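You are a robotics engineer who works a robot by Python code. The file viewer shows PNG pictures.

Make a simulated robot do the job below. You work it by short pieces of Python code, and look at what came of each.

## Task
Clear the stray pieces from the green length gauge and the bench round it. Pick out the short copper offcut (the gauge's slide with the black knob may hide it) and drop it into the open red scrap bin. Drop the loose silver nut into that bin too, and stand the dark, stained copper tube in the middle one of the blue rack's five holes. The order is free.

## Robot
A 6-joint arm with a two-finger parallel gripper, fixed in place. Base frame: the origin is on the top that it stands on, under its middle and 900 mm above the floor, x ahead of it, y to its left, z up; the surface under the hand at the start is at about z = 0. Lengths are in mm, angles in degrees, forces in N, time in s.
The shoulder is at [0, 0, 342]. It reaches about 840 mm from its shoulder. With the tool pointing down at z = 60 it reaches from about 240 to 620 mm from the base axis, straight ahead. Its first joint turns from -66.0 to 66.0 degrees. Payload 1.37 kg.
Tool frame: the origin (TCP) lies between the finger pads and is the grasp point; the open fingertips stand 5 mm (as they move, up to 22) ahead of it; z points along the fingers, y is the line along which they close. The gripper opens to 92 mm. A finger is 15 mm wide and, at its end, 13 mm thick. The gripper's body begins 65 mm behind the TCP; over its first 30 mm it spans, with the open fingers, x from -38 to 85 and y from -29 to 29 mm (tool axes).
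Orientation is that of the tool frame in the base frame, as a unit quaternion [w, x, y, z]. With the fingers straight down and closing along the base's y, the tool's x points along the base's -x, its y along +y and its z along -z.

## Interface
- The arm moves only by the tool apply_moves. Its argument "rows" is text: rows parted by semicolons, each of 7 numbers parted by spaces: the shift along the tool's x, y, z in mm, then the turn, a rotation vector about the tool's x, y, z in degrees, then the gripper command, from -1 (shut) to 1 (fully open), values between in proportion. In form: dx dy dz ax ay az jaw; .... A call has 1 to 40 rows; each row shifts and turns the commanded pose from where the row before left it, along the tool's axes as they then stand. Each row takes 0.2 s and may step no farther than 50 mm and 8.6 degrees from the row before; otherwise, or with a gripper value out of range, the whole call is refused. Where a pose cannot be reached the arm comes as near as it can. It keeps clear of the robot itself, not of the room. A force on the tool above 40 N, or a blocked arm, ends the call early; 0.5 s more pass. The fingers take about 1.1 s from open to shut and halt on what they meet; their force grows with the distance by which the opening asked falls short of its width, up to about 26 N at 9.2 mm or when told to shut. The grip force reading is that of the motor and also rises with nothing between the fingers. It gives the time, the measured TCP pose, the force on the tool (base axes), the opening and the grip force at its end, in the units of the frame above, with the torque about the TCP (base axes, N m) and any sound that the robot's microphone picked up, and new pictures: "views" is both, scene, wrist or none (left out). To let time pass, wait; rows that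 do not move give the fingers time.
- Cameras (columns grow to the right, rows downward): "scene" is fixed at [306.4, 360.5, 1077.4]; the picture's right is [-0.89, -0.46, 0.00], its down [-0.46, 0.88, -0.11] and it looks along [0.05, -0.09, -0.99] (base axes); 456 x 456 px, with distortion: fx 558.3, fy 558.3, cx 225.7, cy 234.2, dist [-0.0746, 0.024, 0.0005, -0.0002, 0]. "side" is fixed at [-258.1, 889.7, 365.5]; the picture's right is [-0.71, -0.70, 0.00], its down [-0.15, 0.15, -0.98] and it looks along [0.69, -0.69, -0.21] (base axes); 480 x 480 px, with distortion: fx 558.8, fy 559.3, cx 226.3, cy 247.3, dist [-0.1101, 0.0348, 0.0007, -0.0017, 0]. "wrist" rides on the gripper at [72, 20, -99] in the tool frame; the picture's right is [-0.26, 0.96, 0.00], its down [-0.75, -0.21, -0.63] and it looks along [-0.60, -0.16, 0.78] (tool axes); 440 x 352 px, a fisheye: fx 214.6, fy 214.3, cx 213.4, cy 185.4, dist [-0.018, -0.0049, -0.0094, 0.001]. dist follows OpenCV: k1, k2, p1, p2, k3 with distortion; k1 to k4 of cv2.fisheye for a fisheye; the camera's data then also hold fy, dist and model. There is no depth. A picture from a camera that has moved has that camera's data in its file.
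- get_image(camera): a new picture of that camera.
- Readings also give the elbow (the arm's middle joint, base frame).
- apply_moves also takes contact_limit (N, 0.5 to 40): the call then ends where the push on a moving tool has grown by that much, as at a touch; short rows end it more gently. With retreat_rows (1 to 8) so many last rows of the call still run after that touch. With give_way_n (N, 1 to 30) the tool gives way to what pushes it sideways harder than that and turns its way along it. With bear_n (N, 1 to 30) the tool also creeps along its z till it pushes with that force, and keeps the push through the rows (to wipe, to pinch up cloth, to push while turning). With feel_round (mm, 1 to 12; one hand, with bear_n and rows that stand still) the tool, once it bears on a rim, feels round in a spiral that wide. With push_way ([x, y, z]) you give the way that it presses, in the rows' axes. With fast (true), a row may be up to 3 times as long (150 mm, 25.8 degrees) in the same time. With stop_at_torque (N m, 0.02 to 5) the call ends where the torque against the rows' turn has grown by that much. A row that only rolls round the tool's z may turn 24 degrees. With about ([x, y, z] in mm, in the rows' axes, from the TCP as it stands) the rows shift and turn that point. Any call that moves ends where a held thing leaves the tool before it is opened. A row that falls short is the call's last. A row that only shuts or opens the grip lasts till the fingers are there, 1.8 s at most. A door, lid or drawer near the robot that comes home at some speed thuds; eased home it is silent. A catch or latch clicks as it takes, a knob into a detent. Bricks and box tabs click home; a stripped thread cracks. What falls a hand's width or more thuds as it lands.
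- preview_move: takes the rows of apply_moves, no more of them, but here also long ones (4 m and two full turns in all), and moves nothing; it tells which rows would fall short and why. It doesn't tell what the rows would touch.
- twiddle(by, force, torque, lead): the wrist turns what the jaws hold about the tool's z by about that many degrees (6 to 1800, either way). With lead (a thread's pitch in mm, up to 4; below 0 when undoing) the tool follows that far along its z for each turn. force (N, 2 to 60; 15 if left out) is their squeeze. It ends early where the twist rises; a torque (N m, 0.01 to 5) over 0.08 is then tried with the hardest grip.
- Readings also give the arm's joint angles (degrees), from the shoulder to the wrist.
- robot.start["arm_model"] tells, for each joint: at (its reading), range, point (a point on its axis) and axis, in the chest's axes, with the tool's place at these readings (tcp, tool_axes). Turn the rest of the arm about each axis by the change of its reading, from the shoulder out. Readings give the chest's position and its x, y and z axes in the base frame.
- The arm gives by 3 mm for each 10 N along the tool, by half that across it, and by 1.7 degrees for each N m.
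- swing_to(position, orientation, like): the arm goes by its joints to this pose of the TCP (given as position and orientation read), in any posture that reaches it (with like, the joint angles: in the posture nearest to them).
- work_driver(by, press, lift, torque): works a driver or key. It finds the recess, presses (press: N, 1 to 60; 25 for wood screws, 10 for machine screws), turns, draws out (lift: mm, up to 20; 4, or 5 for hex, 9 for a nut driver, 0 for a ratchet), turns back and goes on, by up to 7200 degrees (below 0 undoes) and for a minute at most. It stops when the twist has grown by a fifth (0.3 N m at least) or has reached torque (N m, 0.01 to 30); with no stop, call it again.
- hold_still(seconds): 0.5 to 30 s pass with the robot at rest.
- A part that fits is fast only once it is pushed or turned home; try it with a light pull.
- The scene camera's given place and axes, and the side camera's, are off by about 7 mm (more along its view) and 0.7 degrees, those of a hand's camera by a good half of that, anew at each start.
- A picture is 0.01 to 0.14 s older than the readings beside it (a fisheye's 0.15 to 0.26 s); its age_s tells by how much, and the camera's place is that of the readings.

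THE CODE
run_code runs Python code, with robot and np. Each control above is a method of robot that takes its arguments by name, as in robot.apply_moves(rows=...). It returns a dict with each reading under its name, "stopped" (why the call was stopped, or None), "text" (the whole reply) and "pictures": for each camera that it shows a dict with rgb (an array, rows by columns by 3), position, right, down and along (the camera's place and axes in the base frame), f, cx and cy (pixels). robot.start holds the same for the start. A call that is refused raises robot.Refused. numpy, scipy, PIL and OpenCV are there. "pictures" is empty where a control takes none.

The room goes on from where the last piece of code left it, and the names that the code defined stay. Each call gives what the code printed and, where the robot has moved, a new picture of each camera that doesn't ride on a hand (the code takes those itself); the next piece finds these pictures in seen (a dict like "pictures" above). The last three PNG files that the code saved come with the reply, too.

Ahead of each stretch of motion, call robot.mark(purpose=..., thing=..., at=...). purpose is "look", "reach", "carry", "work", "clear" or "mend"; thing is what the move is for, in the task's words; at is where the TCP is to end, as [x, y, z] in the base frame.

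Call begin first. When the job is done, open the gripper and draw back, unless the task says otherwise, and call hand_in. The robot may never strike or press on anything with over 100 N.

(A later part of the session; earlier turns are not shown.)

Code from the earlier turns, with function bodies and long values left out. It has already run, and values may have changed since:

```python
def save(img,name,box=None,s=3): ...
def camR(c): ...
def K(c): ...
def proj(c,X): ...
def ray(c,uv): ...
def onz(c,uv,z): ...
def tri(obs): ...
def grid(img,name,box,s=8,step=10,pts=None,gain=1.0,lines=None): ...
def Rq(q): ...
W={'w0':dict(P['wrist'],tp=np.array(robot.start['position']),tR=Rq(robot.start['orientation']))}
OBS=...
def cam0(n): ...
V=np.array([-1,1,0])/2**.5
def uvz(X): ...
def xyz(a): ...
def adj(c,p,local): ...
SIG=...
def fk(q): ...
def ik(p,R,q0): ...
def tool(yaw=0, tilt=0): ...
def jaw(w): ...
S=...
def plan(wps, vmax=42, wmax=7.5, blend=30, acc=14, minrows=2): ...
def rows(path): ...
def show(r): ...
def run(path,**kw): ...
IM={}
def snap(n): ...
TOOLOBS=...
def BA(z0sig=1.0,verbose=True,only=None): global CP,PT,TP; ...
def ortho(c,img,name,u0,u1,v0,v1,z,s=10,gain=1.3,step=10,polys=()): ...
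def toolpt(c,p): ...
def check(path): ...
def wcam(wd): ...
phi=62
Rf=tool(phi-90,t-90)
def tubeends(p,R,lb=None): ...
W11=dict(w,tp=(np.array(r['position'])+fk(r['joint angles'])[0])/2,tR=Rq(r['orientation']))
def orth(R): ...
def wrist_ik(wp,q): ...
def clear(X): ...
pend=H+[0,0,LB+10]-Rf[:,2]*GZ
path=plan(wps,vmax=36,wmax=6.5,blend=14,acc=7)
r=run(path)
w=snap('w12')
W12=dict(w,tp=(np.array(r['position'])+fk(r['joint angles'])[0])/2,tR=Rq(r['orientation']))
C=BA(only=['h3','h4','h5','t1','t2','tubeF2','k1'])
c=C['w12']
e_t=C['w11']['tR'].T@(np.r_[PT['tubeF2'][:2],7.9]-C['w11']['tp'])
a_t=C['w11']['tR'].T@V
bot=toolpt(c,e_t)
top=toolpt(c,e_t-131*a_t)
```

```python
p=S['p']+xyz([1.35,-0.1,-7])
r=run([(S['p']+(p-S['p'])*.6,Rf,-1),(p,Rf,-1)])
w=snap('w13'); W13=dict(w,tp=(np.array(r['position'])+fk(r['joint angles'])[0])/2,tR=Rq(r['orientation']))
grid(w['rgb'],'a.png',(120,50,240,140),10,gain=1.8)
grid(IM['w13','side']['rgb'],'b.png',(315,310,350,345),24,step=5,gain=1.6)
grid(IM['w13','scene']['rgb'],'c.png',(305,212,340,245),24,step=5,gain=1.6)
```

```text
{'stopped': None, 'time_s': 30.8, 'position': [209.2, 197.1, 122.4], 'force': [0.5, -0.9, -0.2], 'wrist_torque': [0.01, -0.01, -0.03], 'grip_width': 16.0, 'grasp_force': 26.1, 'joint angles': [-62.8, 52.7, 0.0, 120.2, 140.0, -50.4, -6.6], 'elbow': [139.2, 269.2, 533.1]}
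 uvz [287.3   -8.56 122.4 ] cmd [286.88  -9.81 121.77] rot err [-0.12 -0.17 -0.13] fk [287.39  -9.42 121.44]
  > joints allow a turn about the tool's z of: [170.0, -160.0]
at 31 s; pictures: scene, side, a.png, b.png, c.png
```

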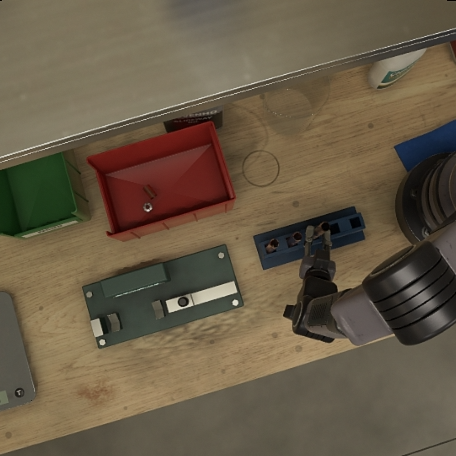

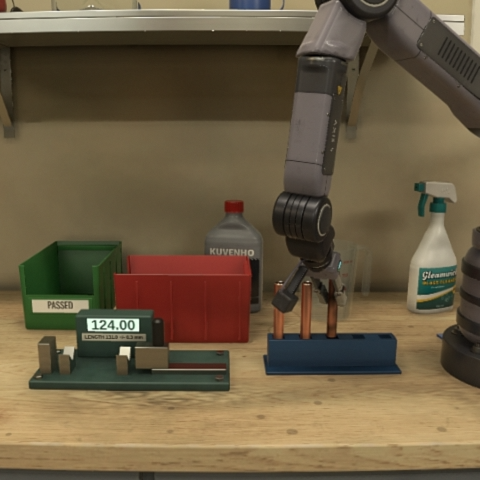

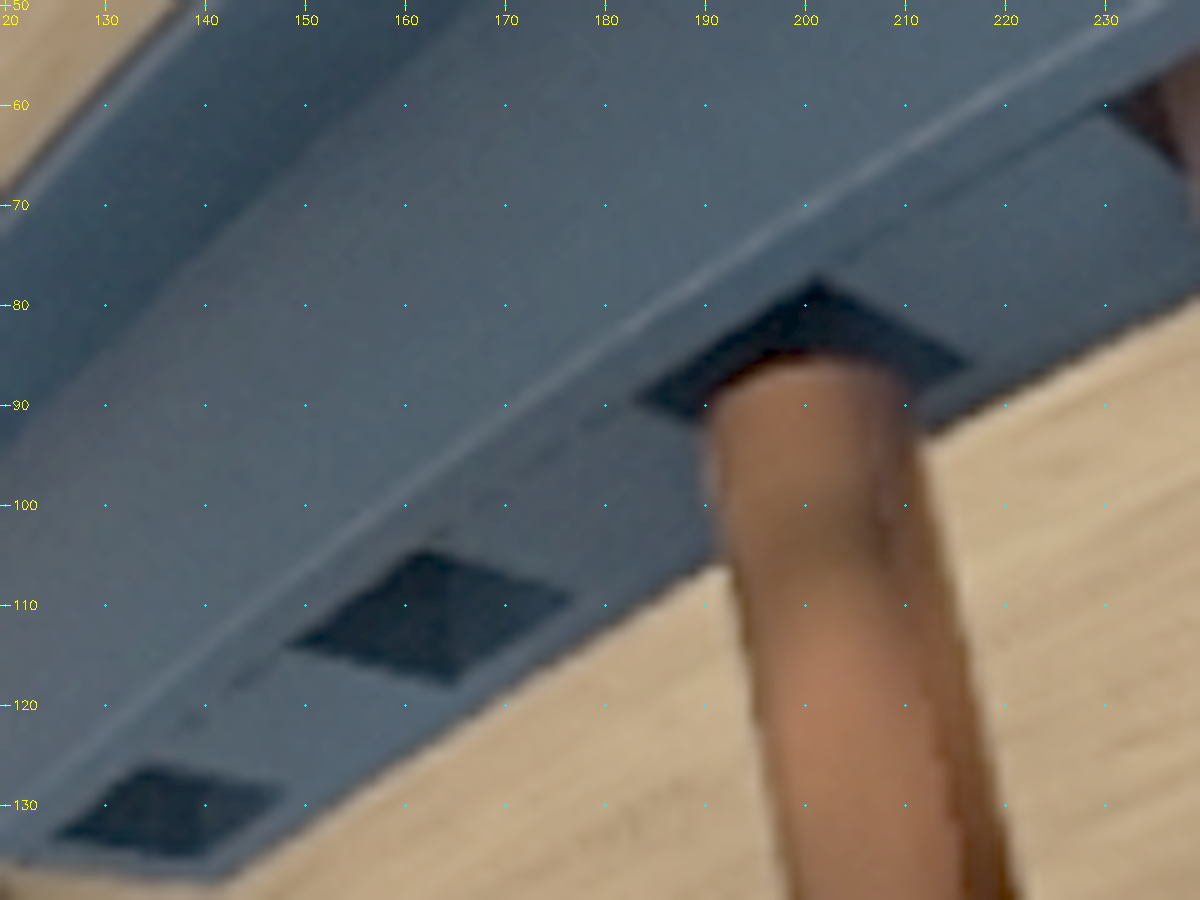

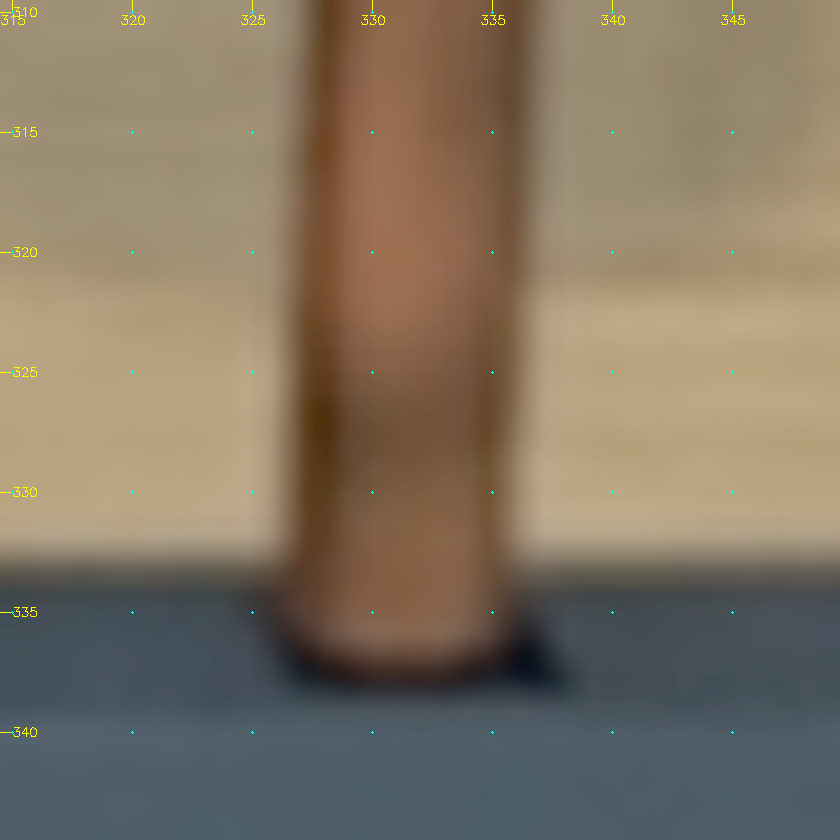

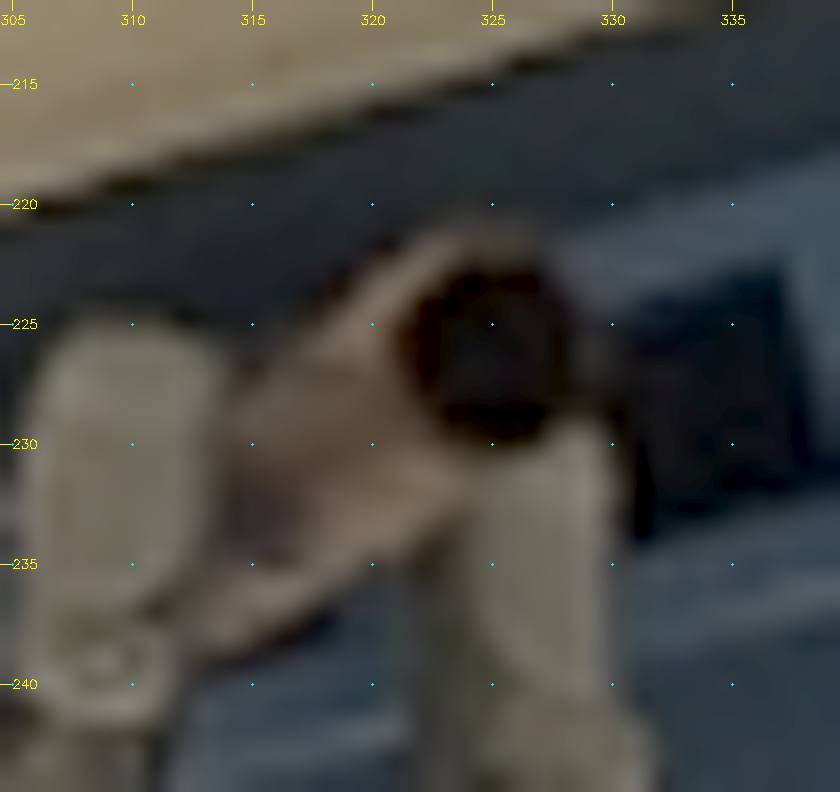

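```python
W['w13']=W13
for k,uv in {'h3':(200.1,87.8),'h4':(162.5,111.6),'h5':(136.5,130.9)}.items(): OBS[k]['w13']=uv
C=BA(only=['h3'])
for n,tp in (('w12',(327.6,225)),('w13',(324.9,226.1))):
    c=C[n]; bot=toolpt(c,e_t); top=toolpt(c,e_t-131*a_t)
    print(n,'bot',uvz(bot),'top',uvz(top),'scene top',uvz(onz(C['scene'],tp,top[2]-1)), 'side px',proj(C['side'],bot),proj(C['side'],PT['h3']))
    im=IM[n,'side']['rgb'].astype(float); bg=IM['w11','side']['rgb'].astype(float)
    for y in (308,314,320,324,328):
        g=im[y-1:y+2,320:346,1].mean(0); b=bg[y-1:y+2,320:346,1].mean(0); g=g/b; g/=np.median(np.r_[g[:3],g[-4:]])
        d=np.diff(g); x=np.arange(320.5,345); l=np.argmin(d); rr=np.argmax(d)
        xl=(x[l-1:l+2]*d[l-1:l+2]).sum()/d[l-1:l+2].sum(); xr=(x[rr-1:rr+2]*d[rr-1:rr+2]).sum()/d[rr-1:rr+2].sum()
        dd=ray(C['side'],((xl+xr)/2,y));o=C['side']['position']; X=o+dd*(-20.75-o@V)/(dd@V)
        print('  ',y,round(xl,2),round(xr,2),uvz(X))
c=C['w13']; hu,hv=uvz(PT['h3'])[:2]
sq=[(hu+a*9,hv+b*9) for a,b in((1,1),(1,-1),(-1,-1),(-1,1))]
th=np.linspace(0,2*np.pi,40)
ortho(c,w['rgb'],'a.png',260,300,-40,0,PT['h3'][2],s=20,step=5,gain=1.8,polys=[sq])
L=[proj(c,xyz(np.c_[hu+7.8*np.cos(th),hv+7.8*np.sin(th),np.full(40,z)])) for z in (51.5,70,90)]
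grid(w['rgb'],'b.png',(170,65,240,150),11,gain=1.8,lines=L)
```

```text
cost 43.71497093610134 
 [[ 0.39  0.97 -8.2   0.15  0.13 -0.6 ]
 [ 0.07 -1.91 12.58  0.23 -0.15 -0.16]
 [-1.75 -1.2  -0.35 -0.05  0.12 -0.  ]] z0 -0.23629946054118478 
 sd [[2.88 2.93 1.94 0.16 0.16 0.11]
 [1.84 2.2  1.23 0.15 0.13 0.08]
 [0.33 0.66 0.57 0.11 0.12 0.09]] pins [  7.22  56.22 -36.86  30.74 -21.46  26.23 -20.11  24.81 -19.92  25.85 -20.58  17.62 -19.25] 
 [[-0.53 -0.01 -0.31 -0.18  0.07  0.04]
 [-0.34  0.03 -0.73 -0.03 -0.   -0.04]
 [ 0.34 -0.53  0.31  0.05 -0.09 -0.01]
 [ 0.01  0.07  0.72  0.1  -0.   -0.01]
 [ 0.08  0.13 -0.11 -0.05 -0.    0.03]
 [ 0.56  0.18  0.7  -0.03 -0.    0.02]
 [ 0.13  0.21 -0.26 -0.   -0.    0.  ]
 [-0.29 -0.09 -0.24 -0.01  0.01 -0.02]]
h3 [212.63 182.98  49.11] uv [279.74 -20.97] sd [0.5 0.8 0.8] {'side': [-0.2, -0.1], 'w0': [0.3, 0.2], 'scene': [0.1, -0.2], 'w12': [0.4, 0.1], 'w13': [-0.9, 0.0]}
w12 bot [278.17 -20.75  60.23] top [277.84 -20.28 191.23] scene top [277.73 -20.53 190.23] side px [[332.88 329.58]] [[331.52 336.25]]
   308 328.92 339.12 [278.03 -20.75  95.5 ]
   314 328.73 338.85 [277.94 -20.75  85.76]
   320 328.41 338.43 [278.05 -20.75  75.98]
   324 328.33 338.25 [277.94 -20.75  69.42]
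   328 328.06 338.09 [277.97 -20.75  62.84]
w13 bot [281.14 -19.93  53.04] top [280.94 -19.63 184.04] scene top [280.98 -20.57 183.04] side px [[330.87 334.13]] [[331.52 336.25]]
   308 326.97 337.31 [280.97 -20.75  95.51]
   314 326.9 337.01 [280.81 -20.75  85.77]
   320 326.58 336.76 [280.79 -20.75  75.99]
   324 326.46 336.41 [280.85 -20.75  69.43]
   328 326.42 336.13 [280.79 -20.75  62.86]
at 31 s; pictures: a.png, b.png
```

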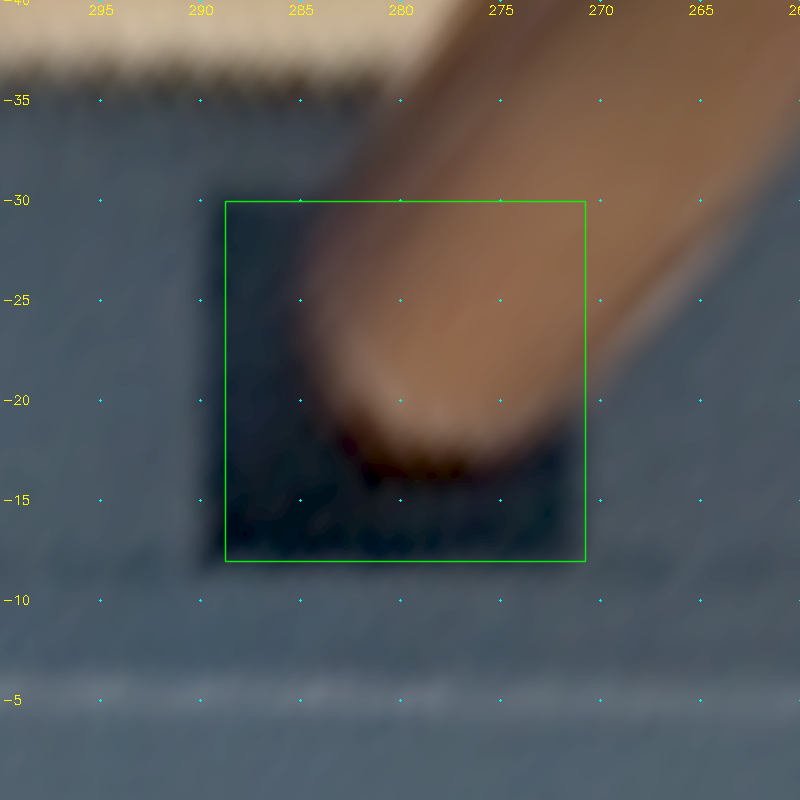

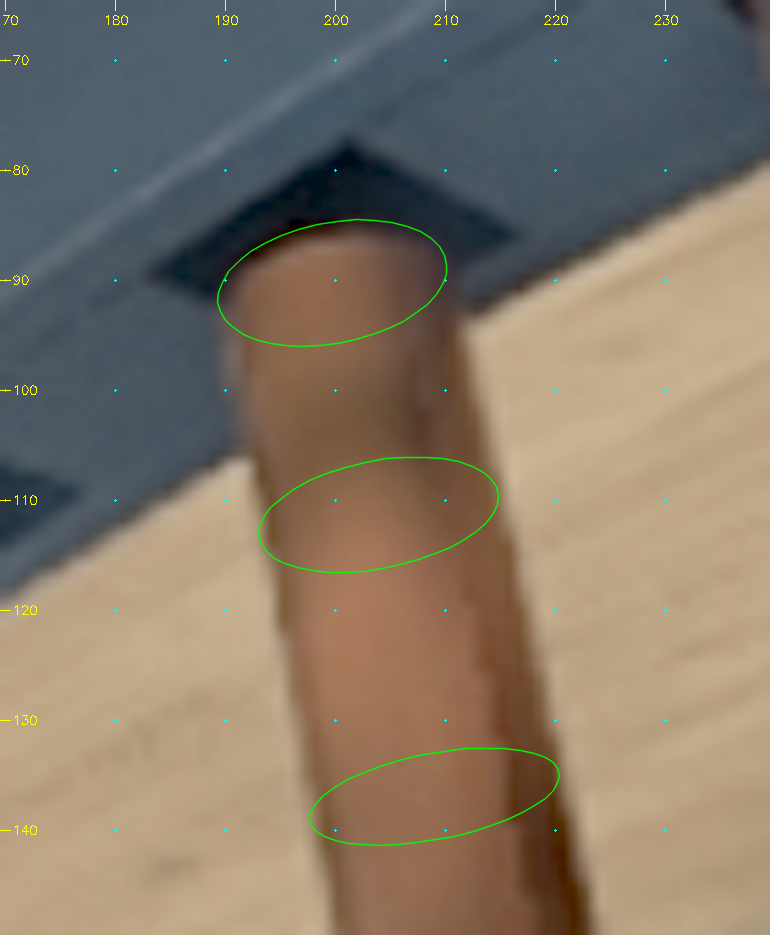

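```python
p0=S['p']+xyz([-0.8,-0.4,0])
zs=[0.5,2,4,7,11,16,21,26,31,36,40,43,45,46.5,47.5,48.5]
r=run([(p0-[0,0,z],Rf,-1) for z in zs],contact_limit=4)
w=snap('w14'); W14=dict(w,tp=(np.array(r['position'])+fk(r['joint angles'])[0])/2,tR=Rq(r['orientation']))
grid(w['rgb'],'a.png',(100,60,380,300),4,step=20,gain=1.6)
grid(IM['w14','side']['rgb'],'b.png',(250,250,410,390),6,gain=1.4)
grid(IM['w14','scene']['rgb'],'c.png',(245,195,375,280),9,gain=1.6)
```

```text
{'stopped': "stopped in row 16: the force on the tool changed by as much as was asked; the commanded pose now lies on the row's line, as far along as the tool got", 'time_s': 34.5, 'position': [208.5, 195.5, 76.2], 'force': [-1.1, -0.1, 0.8], 'wrist_torque': [0.0, -0.01, 0.03], 'grip_width': 16.0, 'grasp_force': 25.9, 'joint angles': [-62.7, 60.1, 0.0, 117.7, 137.0, -46.6, -2.2], 'elbow': [147.2, 288.4, 493.9]}
 uvz [285.67  -9.19  76.2 ] cmd [286.08 -10.21  73.27] rot err [-0.08 -0.05 -0.22] fk [286.43 -10.27  75.88]
  > joints allow a turn about the tool's z of: [170.0, -170.0]
  > stopped in row 16: the force on the tool changed by as much as was asked; the commanded pose now lies on the row's line, as far along as the tool got
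at 34 s; pictures: scene, side, a.png, b.png, c.png
```

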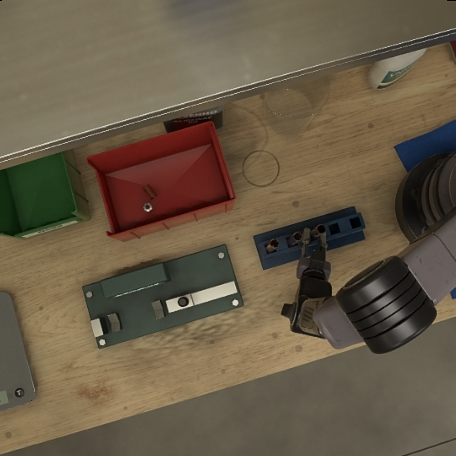

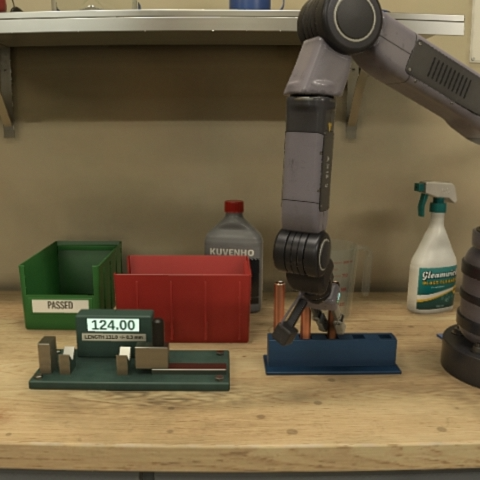

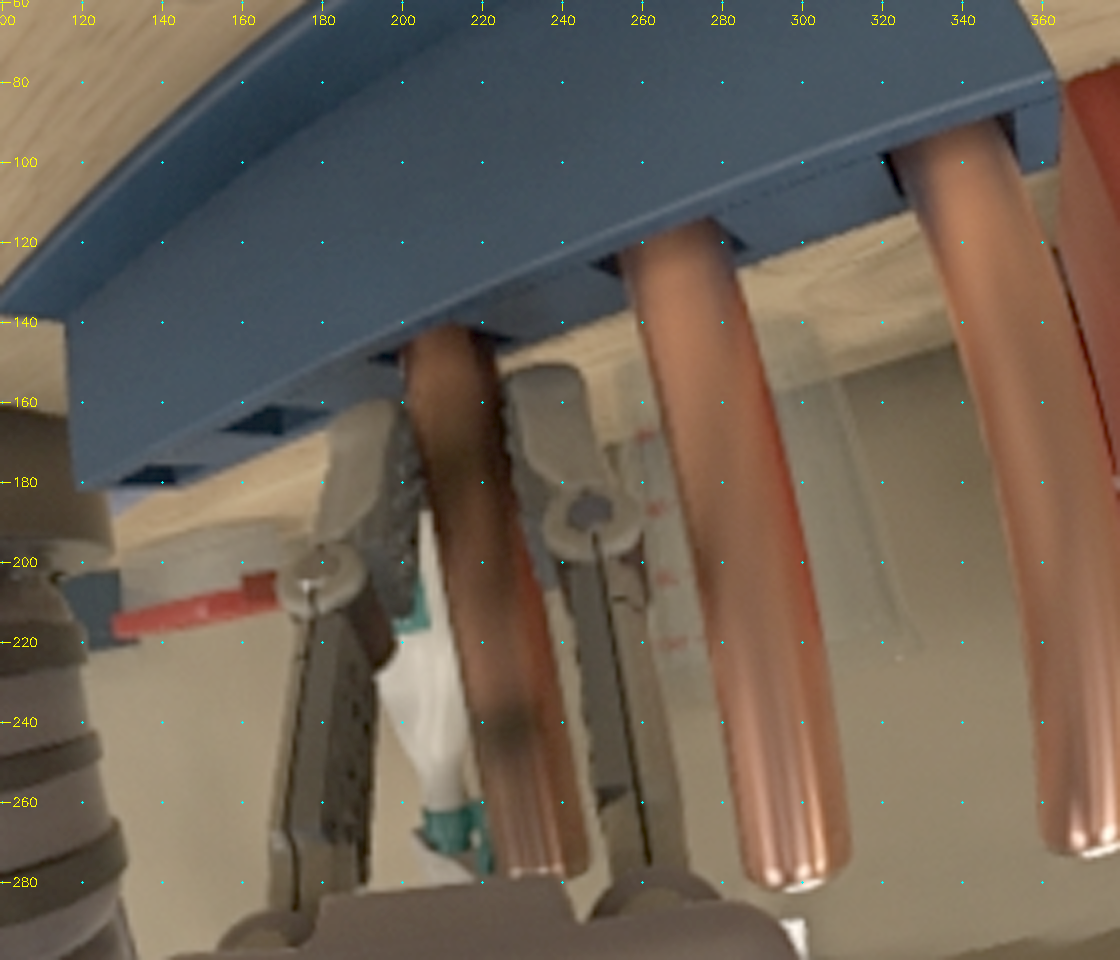

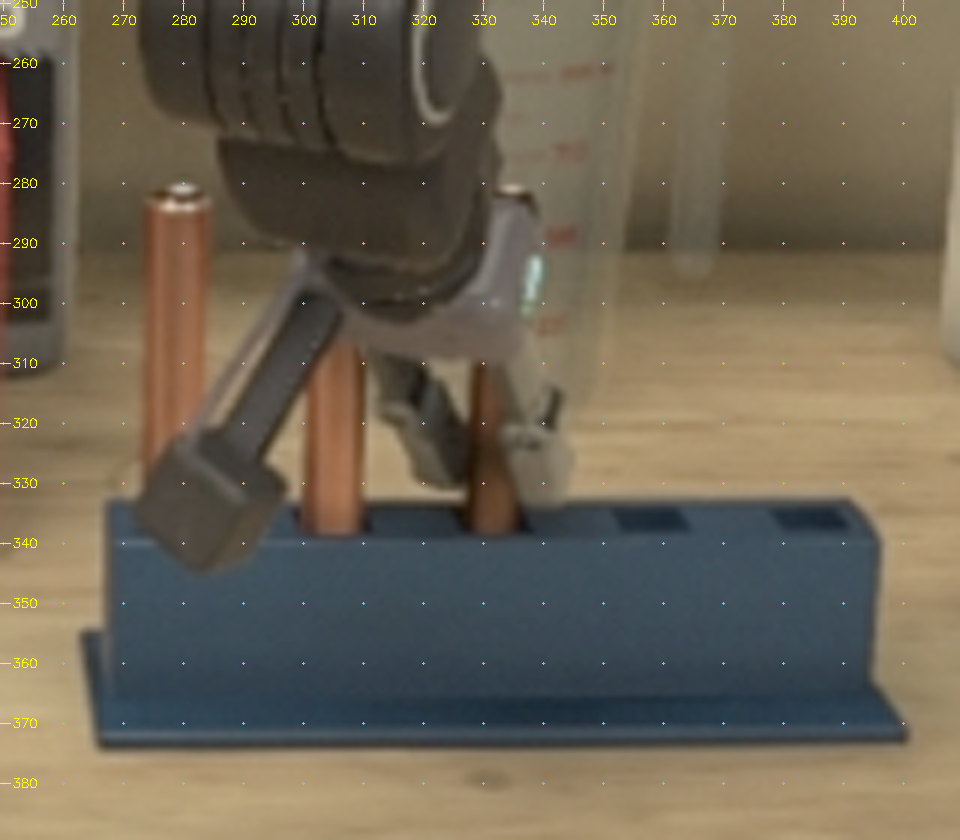

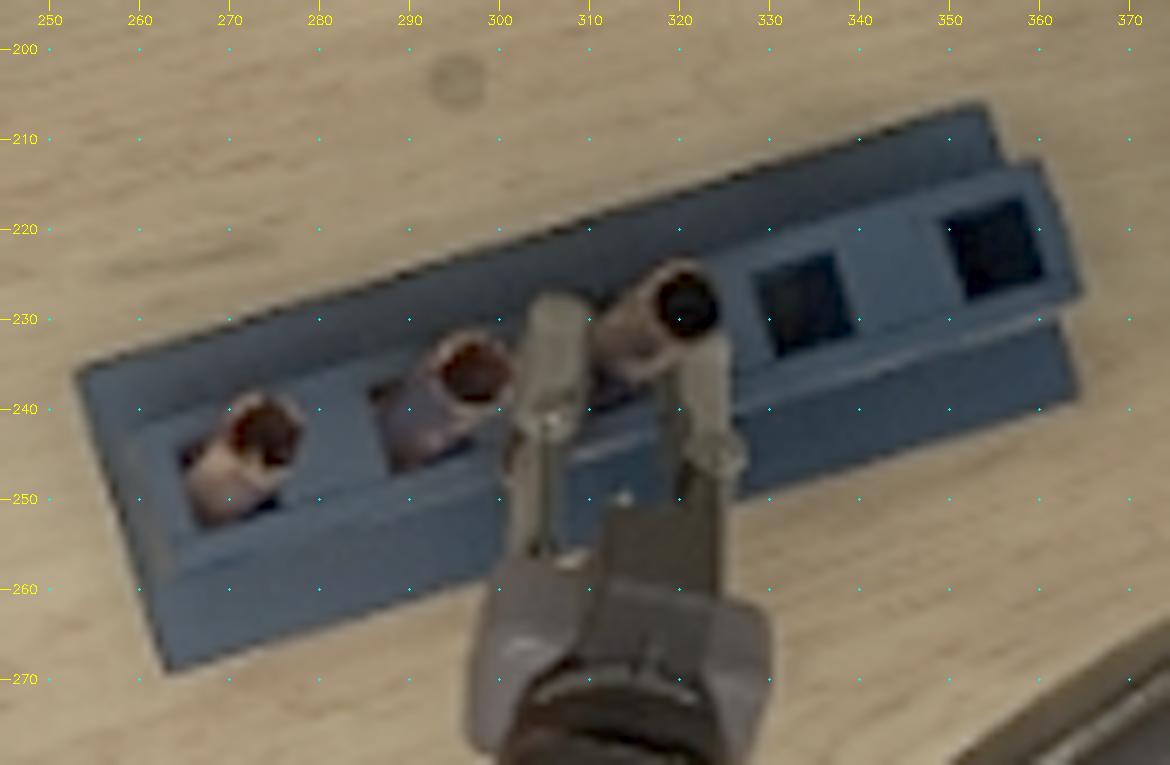

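```python
S['p']=xyz([286.1,-10.2,75.8]); S['R']=Rf
back=xyz([np.cos(np.radians(phi)),np.sin(np.radians(phi)),0])
p1=S['p']+back*42+[0,0,45]; p2=S['p']+back*68+xyz([12,0,135])
path=plan([(p1,tool(phi-90,-31),jaw(22)),(p1+(p2-p1)*.5,tool(phi-90,-27),jaw(24)),(p2,tool(phi-90,-23),1)],vmax=30,wmax=6,blend=15,acc=6)
S['j']=jaw(22)
path=plan([(p1,tool(phi-90,-31),jaw(22)),(p1+(p2-p1)*.4,tool(phi-90,-28),jaw(22)),(p2,tool(phi-90,-23),1)],vmax=30,wmax=6,blend=12,acc=6)
path=[(S['p'],Rf,jaw(22))]+path
check(path)
pv=robot.preview_move(rows=rows(path))['text'];print(pv)
if pv=='every row is in reach':
    robot.mark(purpose='clear',thing='dark, stained copper tube',at=p2.round(1).tolist())
    r=run(path[:1])
    if r['grip_width']>20: r=run(path[1:])
w=snap('w15')
grid(w['rgb'],'a.png',(0,0,440,352),2,step=40,gain=1.3)
grid(IM['w15','side']['rgb'],'b.png',(10,220,420,460),3,step=40,gain=1.3)
grid(IM['w15','scene']['rgb'],'c.png',(70,110,380,420),4,step=40,gain=1.3)
```

```text
[286.1 -10.2  75.8] [-63.  60.   0. 118. 137. -47.  -2.] 0.0 elb [311.  98. 493.] wr [350. 111. 213.] cam [361.  87.  95.] 22
[287.    -8.51  77.85] [-63.  60.   0. 118. 137. -46.  -2.] 0.0 elb [310.  98. 496.] wr [351. 111. 216.] cam [361.  89.  98.] 22
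[289.39  -4.02  83.3 ] [-63.  58.   0. 118. 138. -45.  -4.] 0.0 elb [305.  97. 505.] wr [351. 112. 226.] cam [363.  93. 107.] 22
[293.27   3.29  92.17] [-63.  56.   0. 119. 140. -44.  -5.] 0.0 elb [298.  96. 518.] wr [352. 113. 241.] cam [367.  99. 122.] 22
[298.65  13.4  104.44] [-63.  52.   0. 120. 142. -42.  -8.] 0.0 elb [288.  93. 536.] wr [352. 114. 261.] cam [371. 107. 142.] 22
[305.72  25.98 121.68] [-63.  48.   0. 121. 146. -40. -12.] 0.0 elb [273.  89. 558.] wr [353. 115. 287.] cam [376. 116. 169.] 22
[312.63  33.35 146.15] [-63.  44.   0. 121. 150. -41. -16.] 0.0 elb [257.  83. 579.] wr [357. 116. 316.] cam [382. 122. 198.] 22
[318.79  39.18 169.02] [-63.  40.   0. 120. 153. -43. -20.] 0.0 elb [241.  78. 596.] wr [360. 117. 342.] cam [388. 126. 225.] 38
[323.6   43.75 186.93] [-63.  37.   0. 119. 155. -45. -23.] 0.0 elb [229.  74. 609.] wr [362. 117. 362.] cam [392. 129. 246.] 61
[327.08  47.05 199.86] [-63.  35.   0. 119. 157. -46. -25.] 0.0 elb [220.  70. 617.] wr [364. 117. 377.] cam [395. 131. 261.] 78
[329.22  49.08 207.82] [-63.  34.   0. 118. 158. -47. -26.] 0.0 elb [215.  68. 621.] wr [365. 117. 386.] cam [396. 133. 270.] 88
[330.02  49.84 210.8 ] [-63.  34.   0. 118. 158. -47. -27.] 0.0 elb [213.  68. 623.] wr [366. 117. 389.] cam [397. 133. 274.] 92
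every row is in reach
{'stopped': None, 'time_s': 35.0, 'position': [208.5, 195.5, 76.1], 'force': [-1.1, -0.2, -0.1], 'wrist_torque': [-0.02, -0.02, -0.01], 'grip_width': 22.2, 'grasp_force': 0.0, 'joint angles': [-62.6, 60.1, 0.0, 117.6, 137.3, -46.6, -2.3], 'elbow': [149.2, 291.0, 493.6]}
 uvz [285.67  -9.19  76.1 ] cmd [286.1 -10.2  75.8] rot err [0.1  0.02 0.05] fk [286.47 -10.19  75.77]
  > mean force: [0.06, 0.17, -0.09]
  > joints allow a turn about the tool's z of: [170.0, -170.0]
{'stopped': None, 'time_s': 37.6, 'position': [197.0, 268.4, 211.5], 'force': [0.2, -0.3, 0.2], 'wrist_torque': [-0.04, 0.03, 0.01], 'grip_width': 91.5, 'grasp_force': 0.1, 'joint angles': [-62.9, 33.4, 0.0, 118.4, 158.3, -47.1, -26.8], 'elbow': [102.0, 199.0, 625.8]}
 uvz [329.09  50.49 211.5 ] cmd [330.02  49.84 210.8 ] rot err [-0.09  0.23 -0.15] fk [329.59  50.42 210.93]
  > joints allow a turn about the tool's z of: [200.0, -140.0]
at 38 s; pictures: scene, side, a.png, b.png, c.png
```

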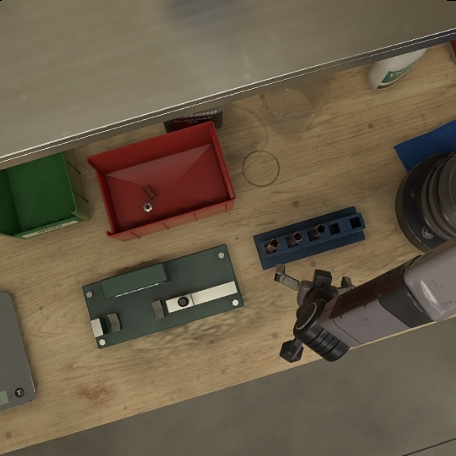

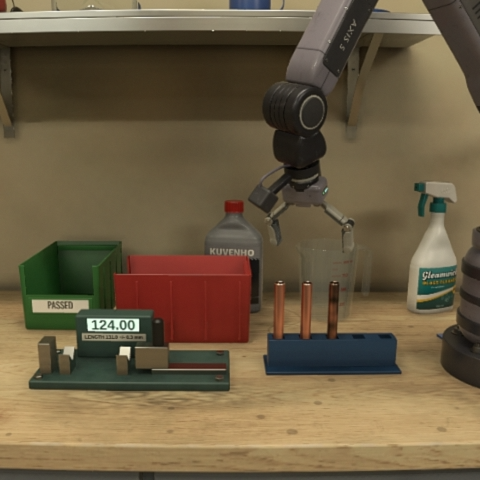

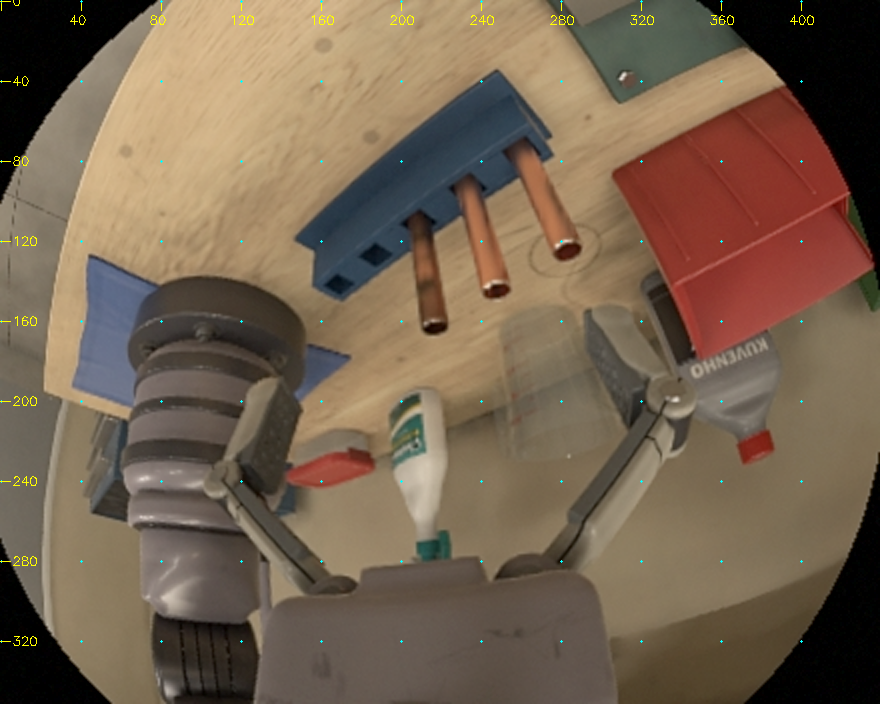

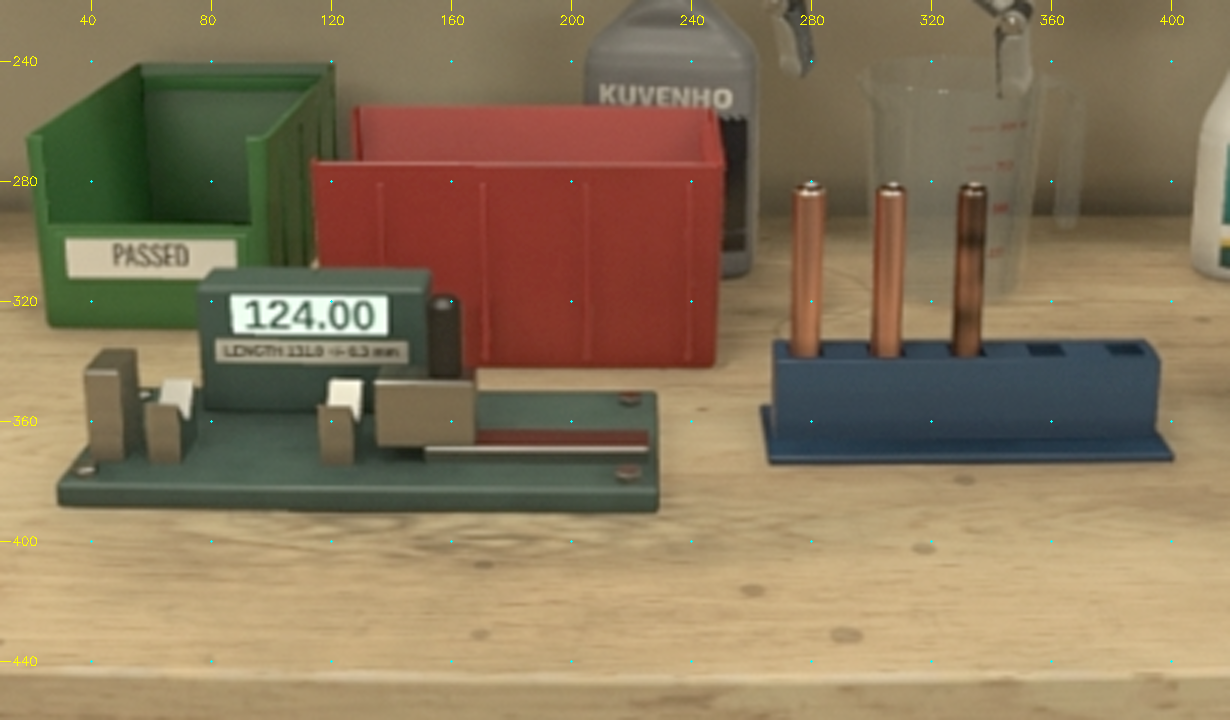

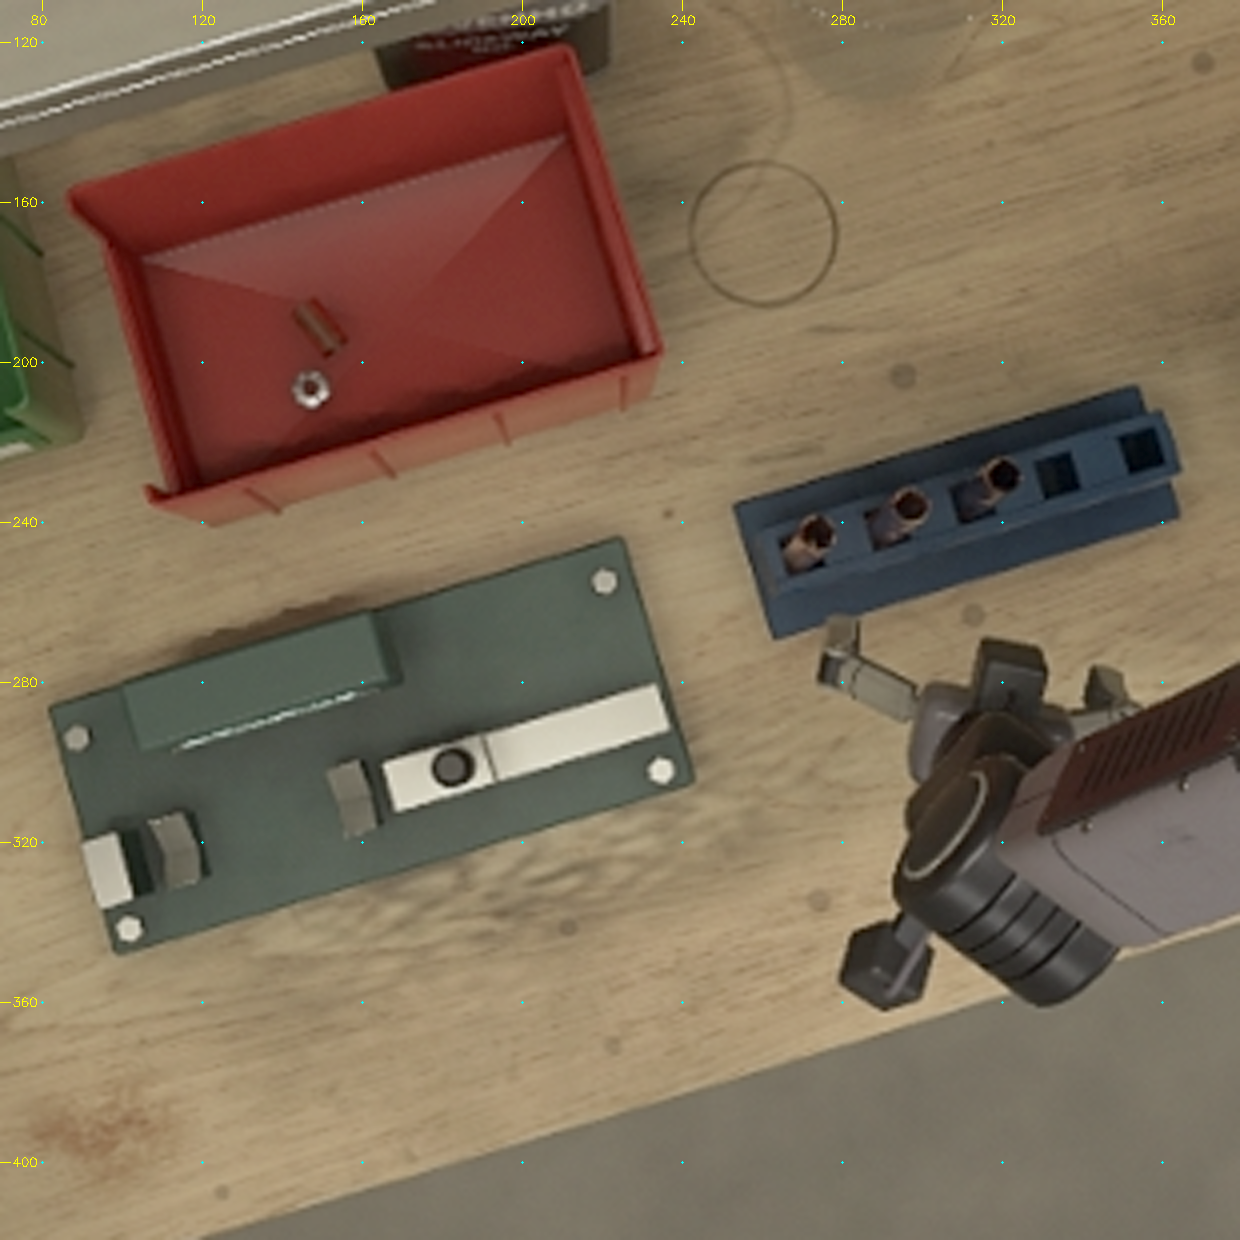

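Request:
hand_in()

```text
Handed in.
```

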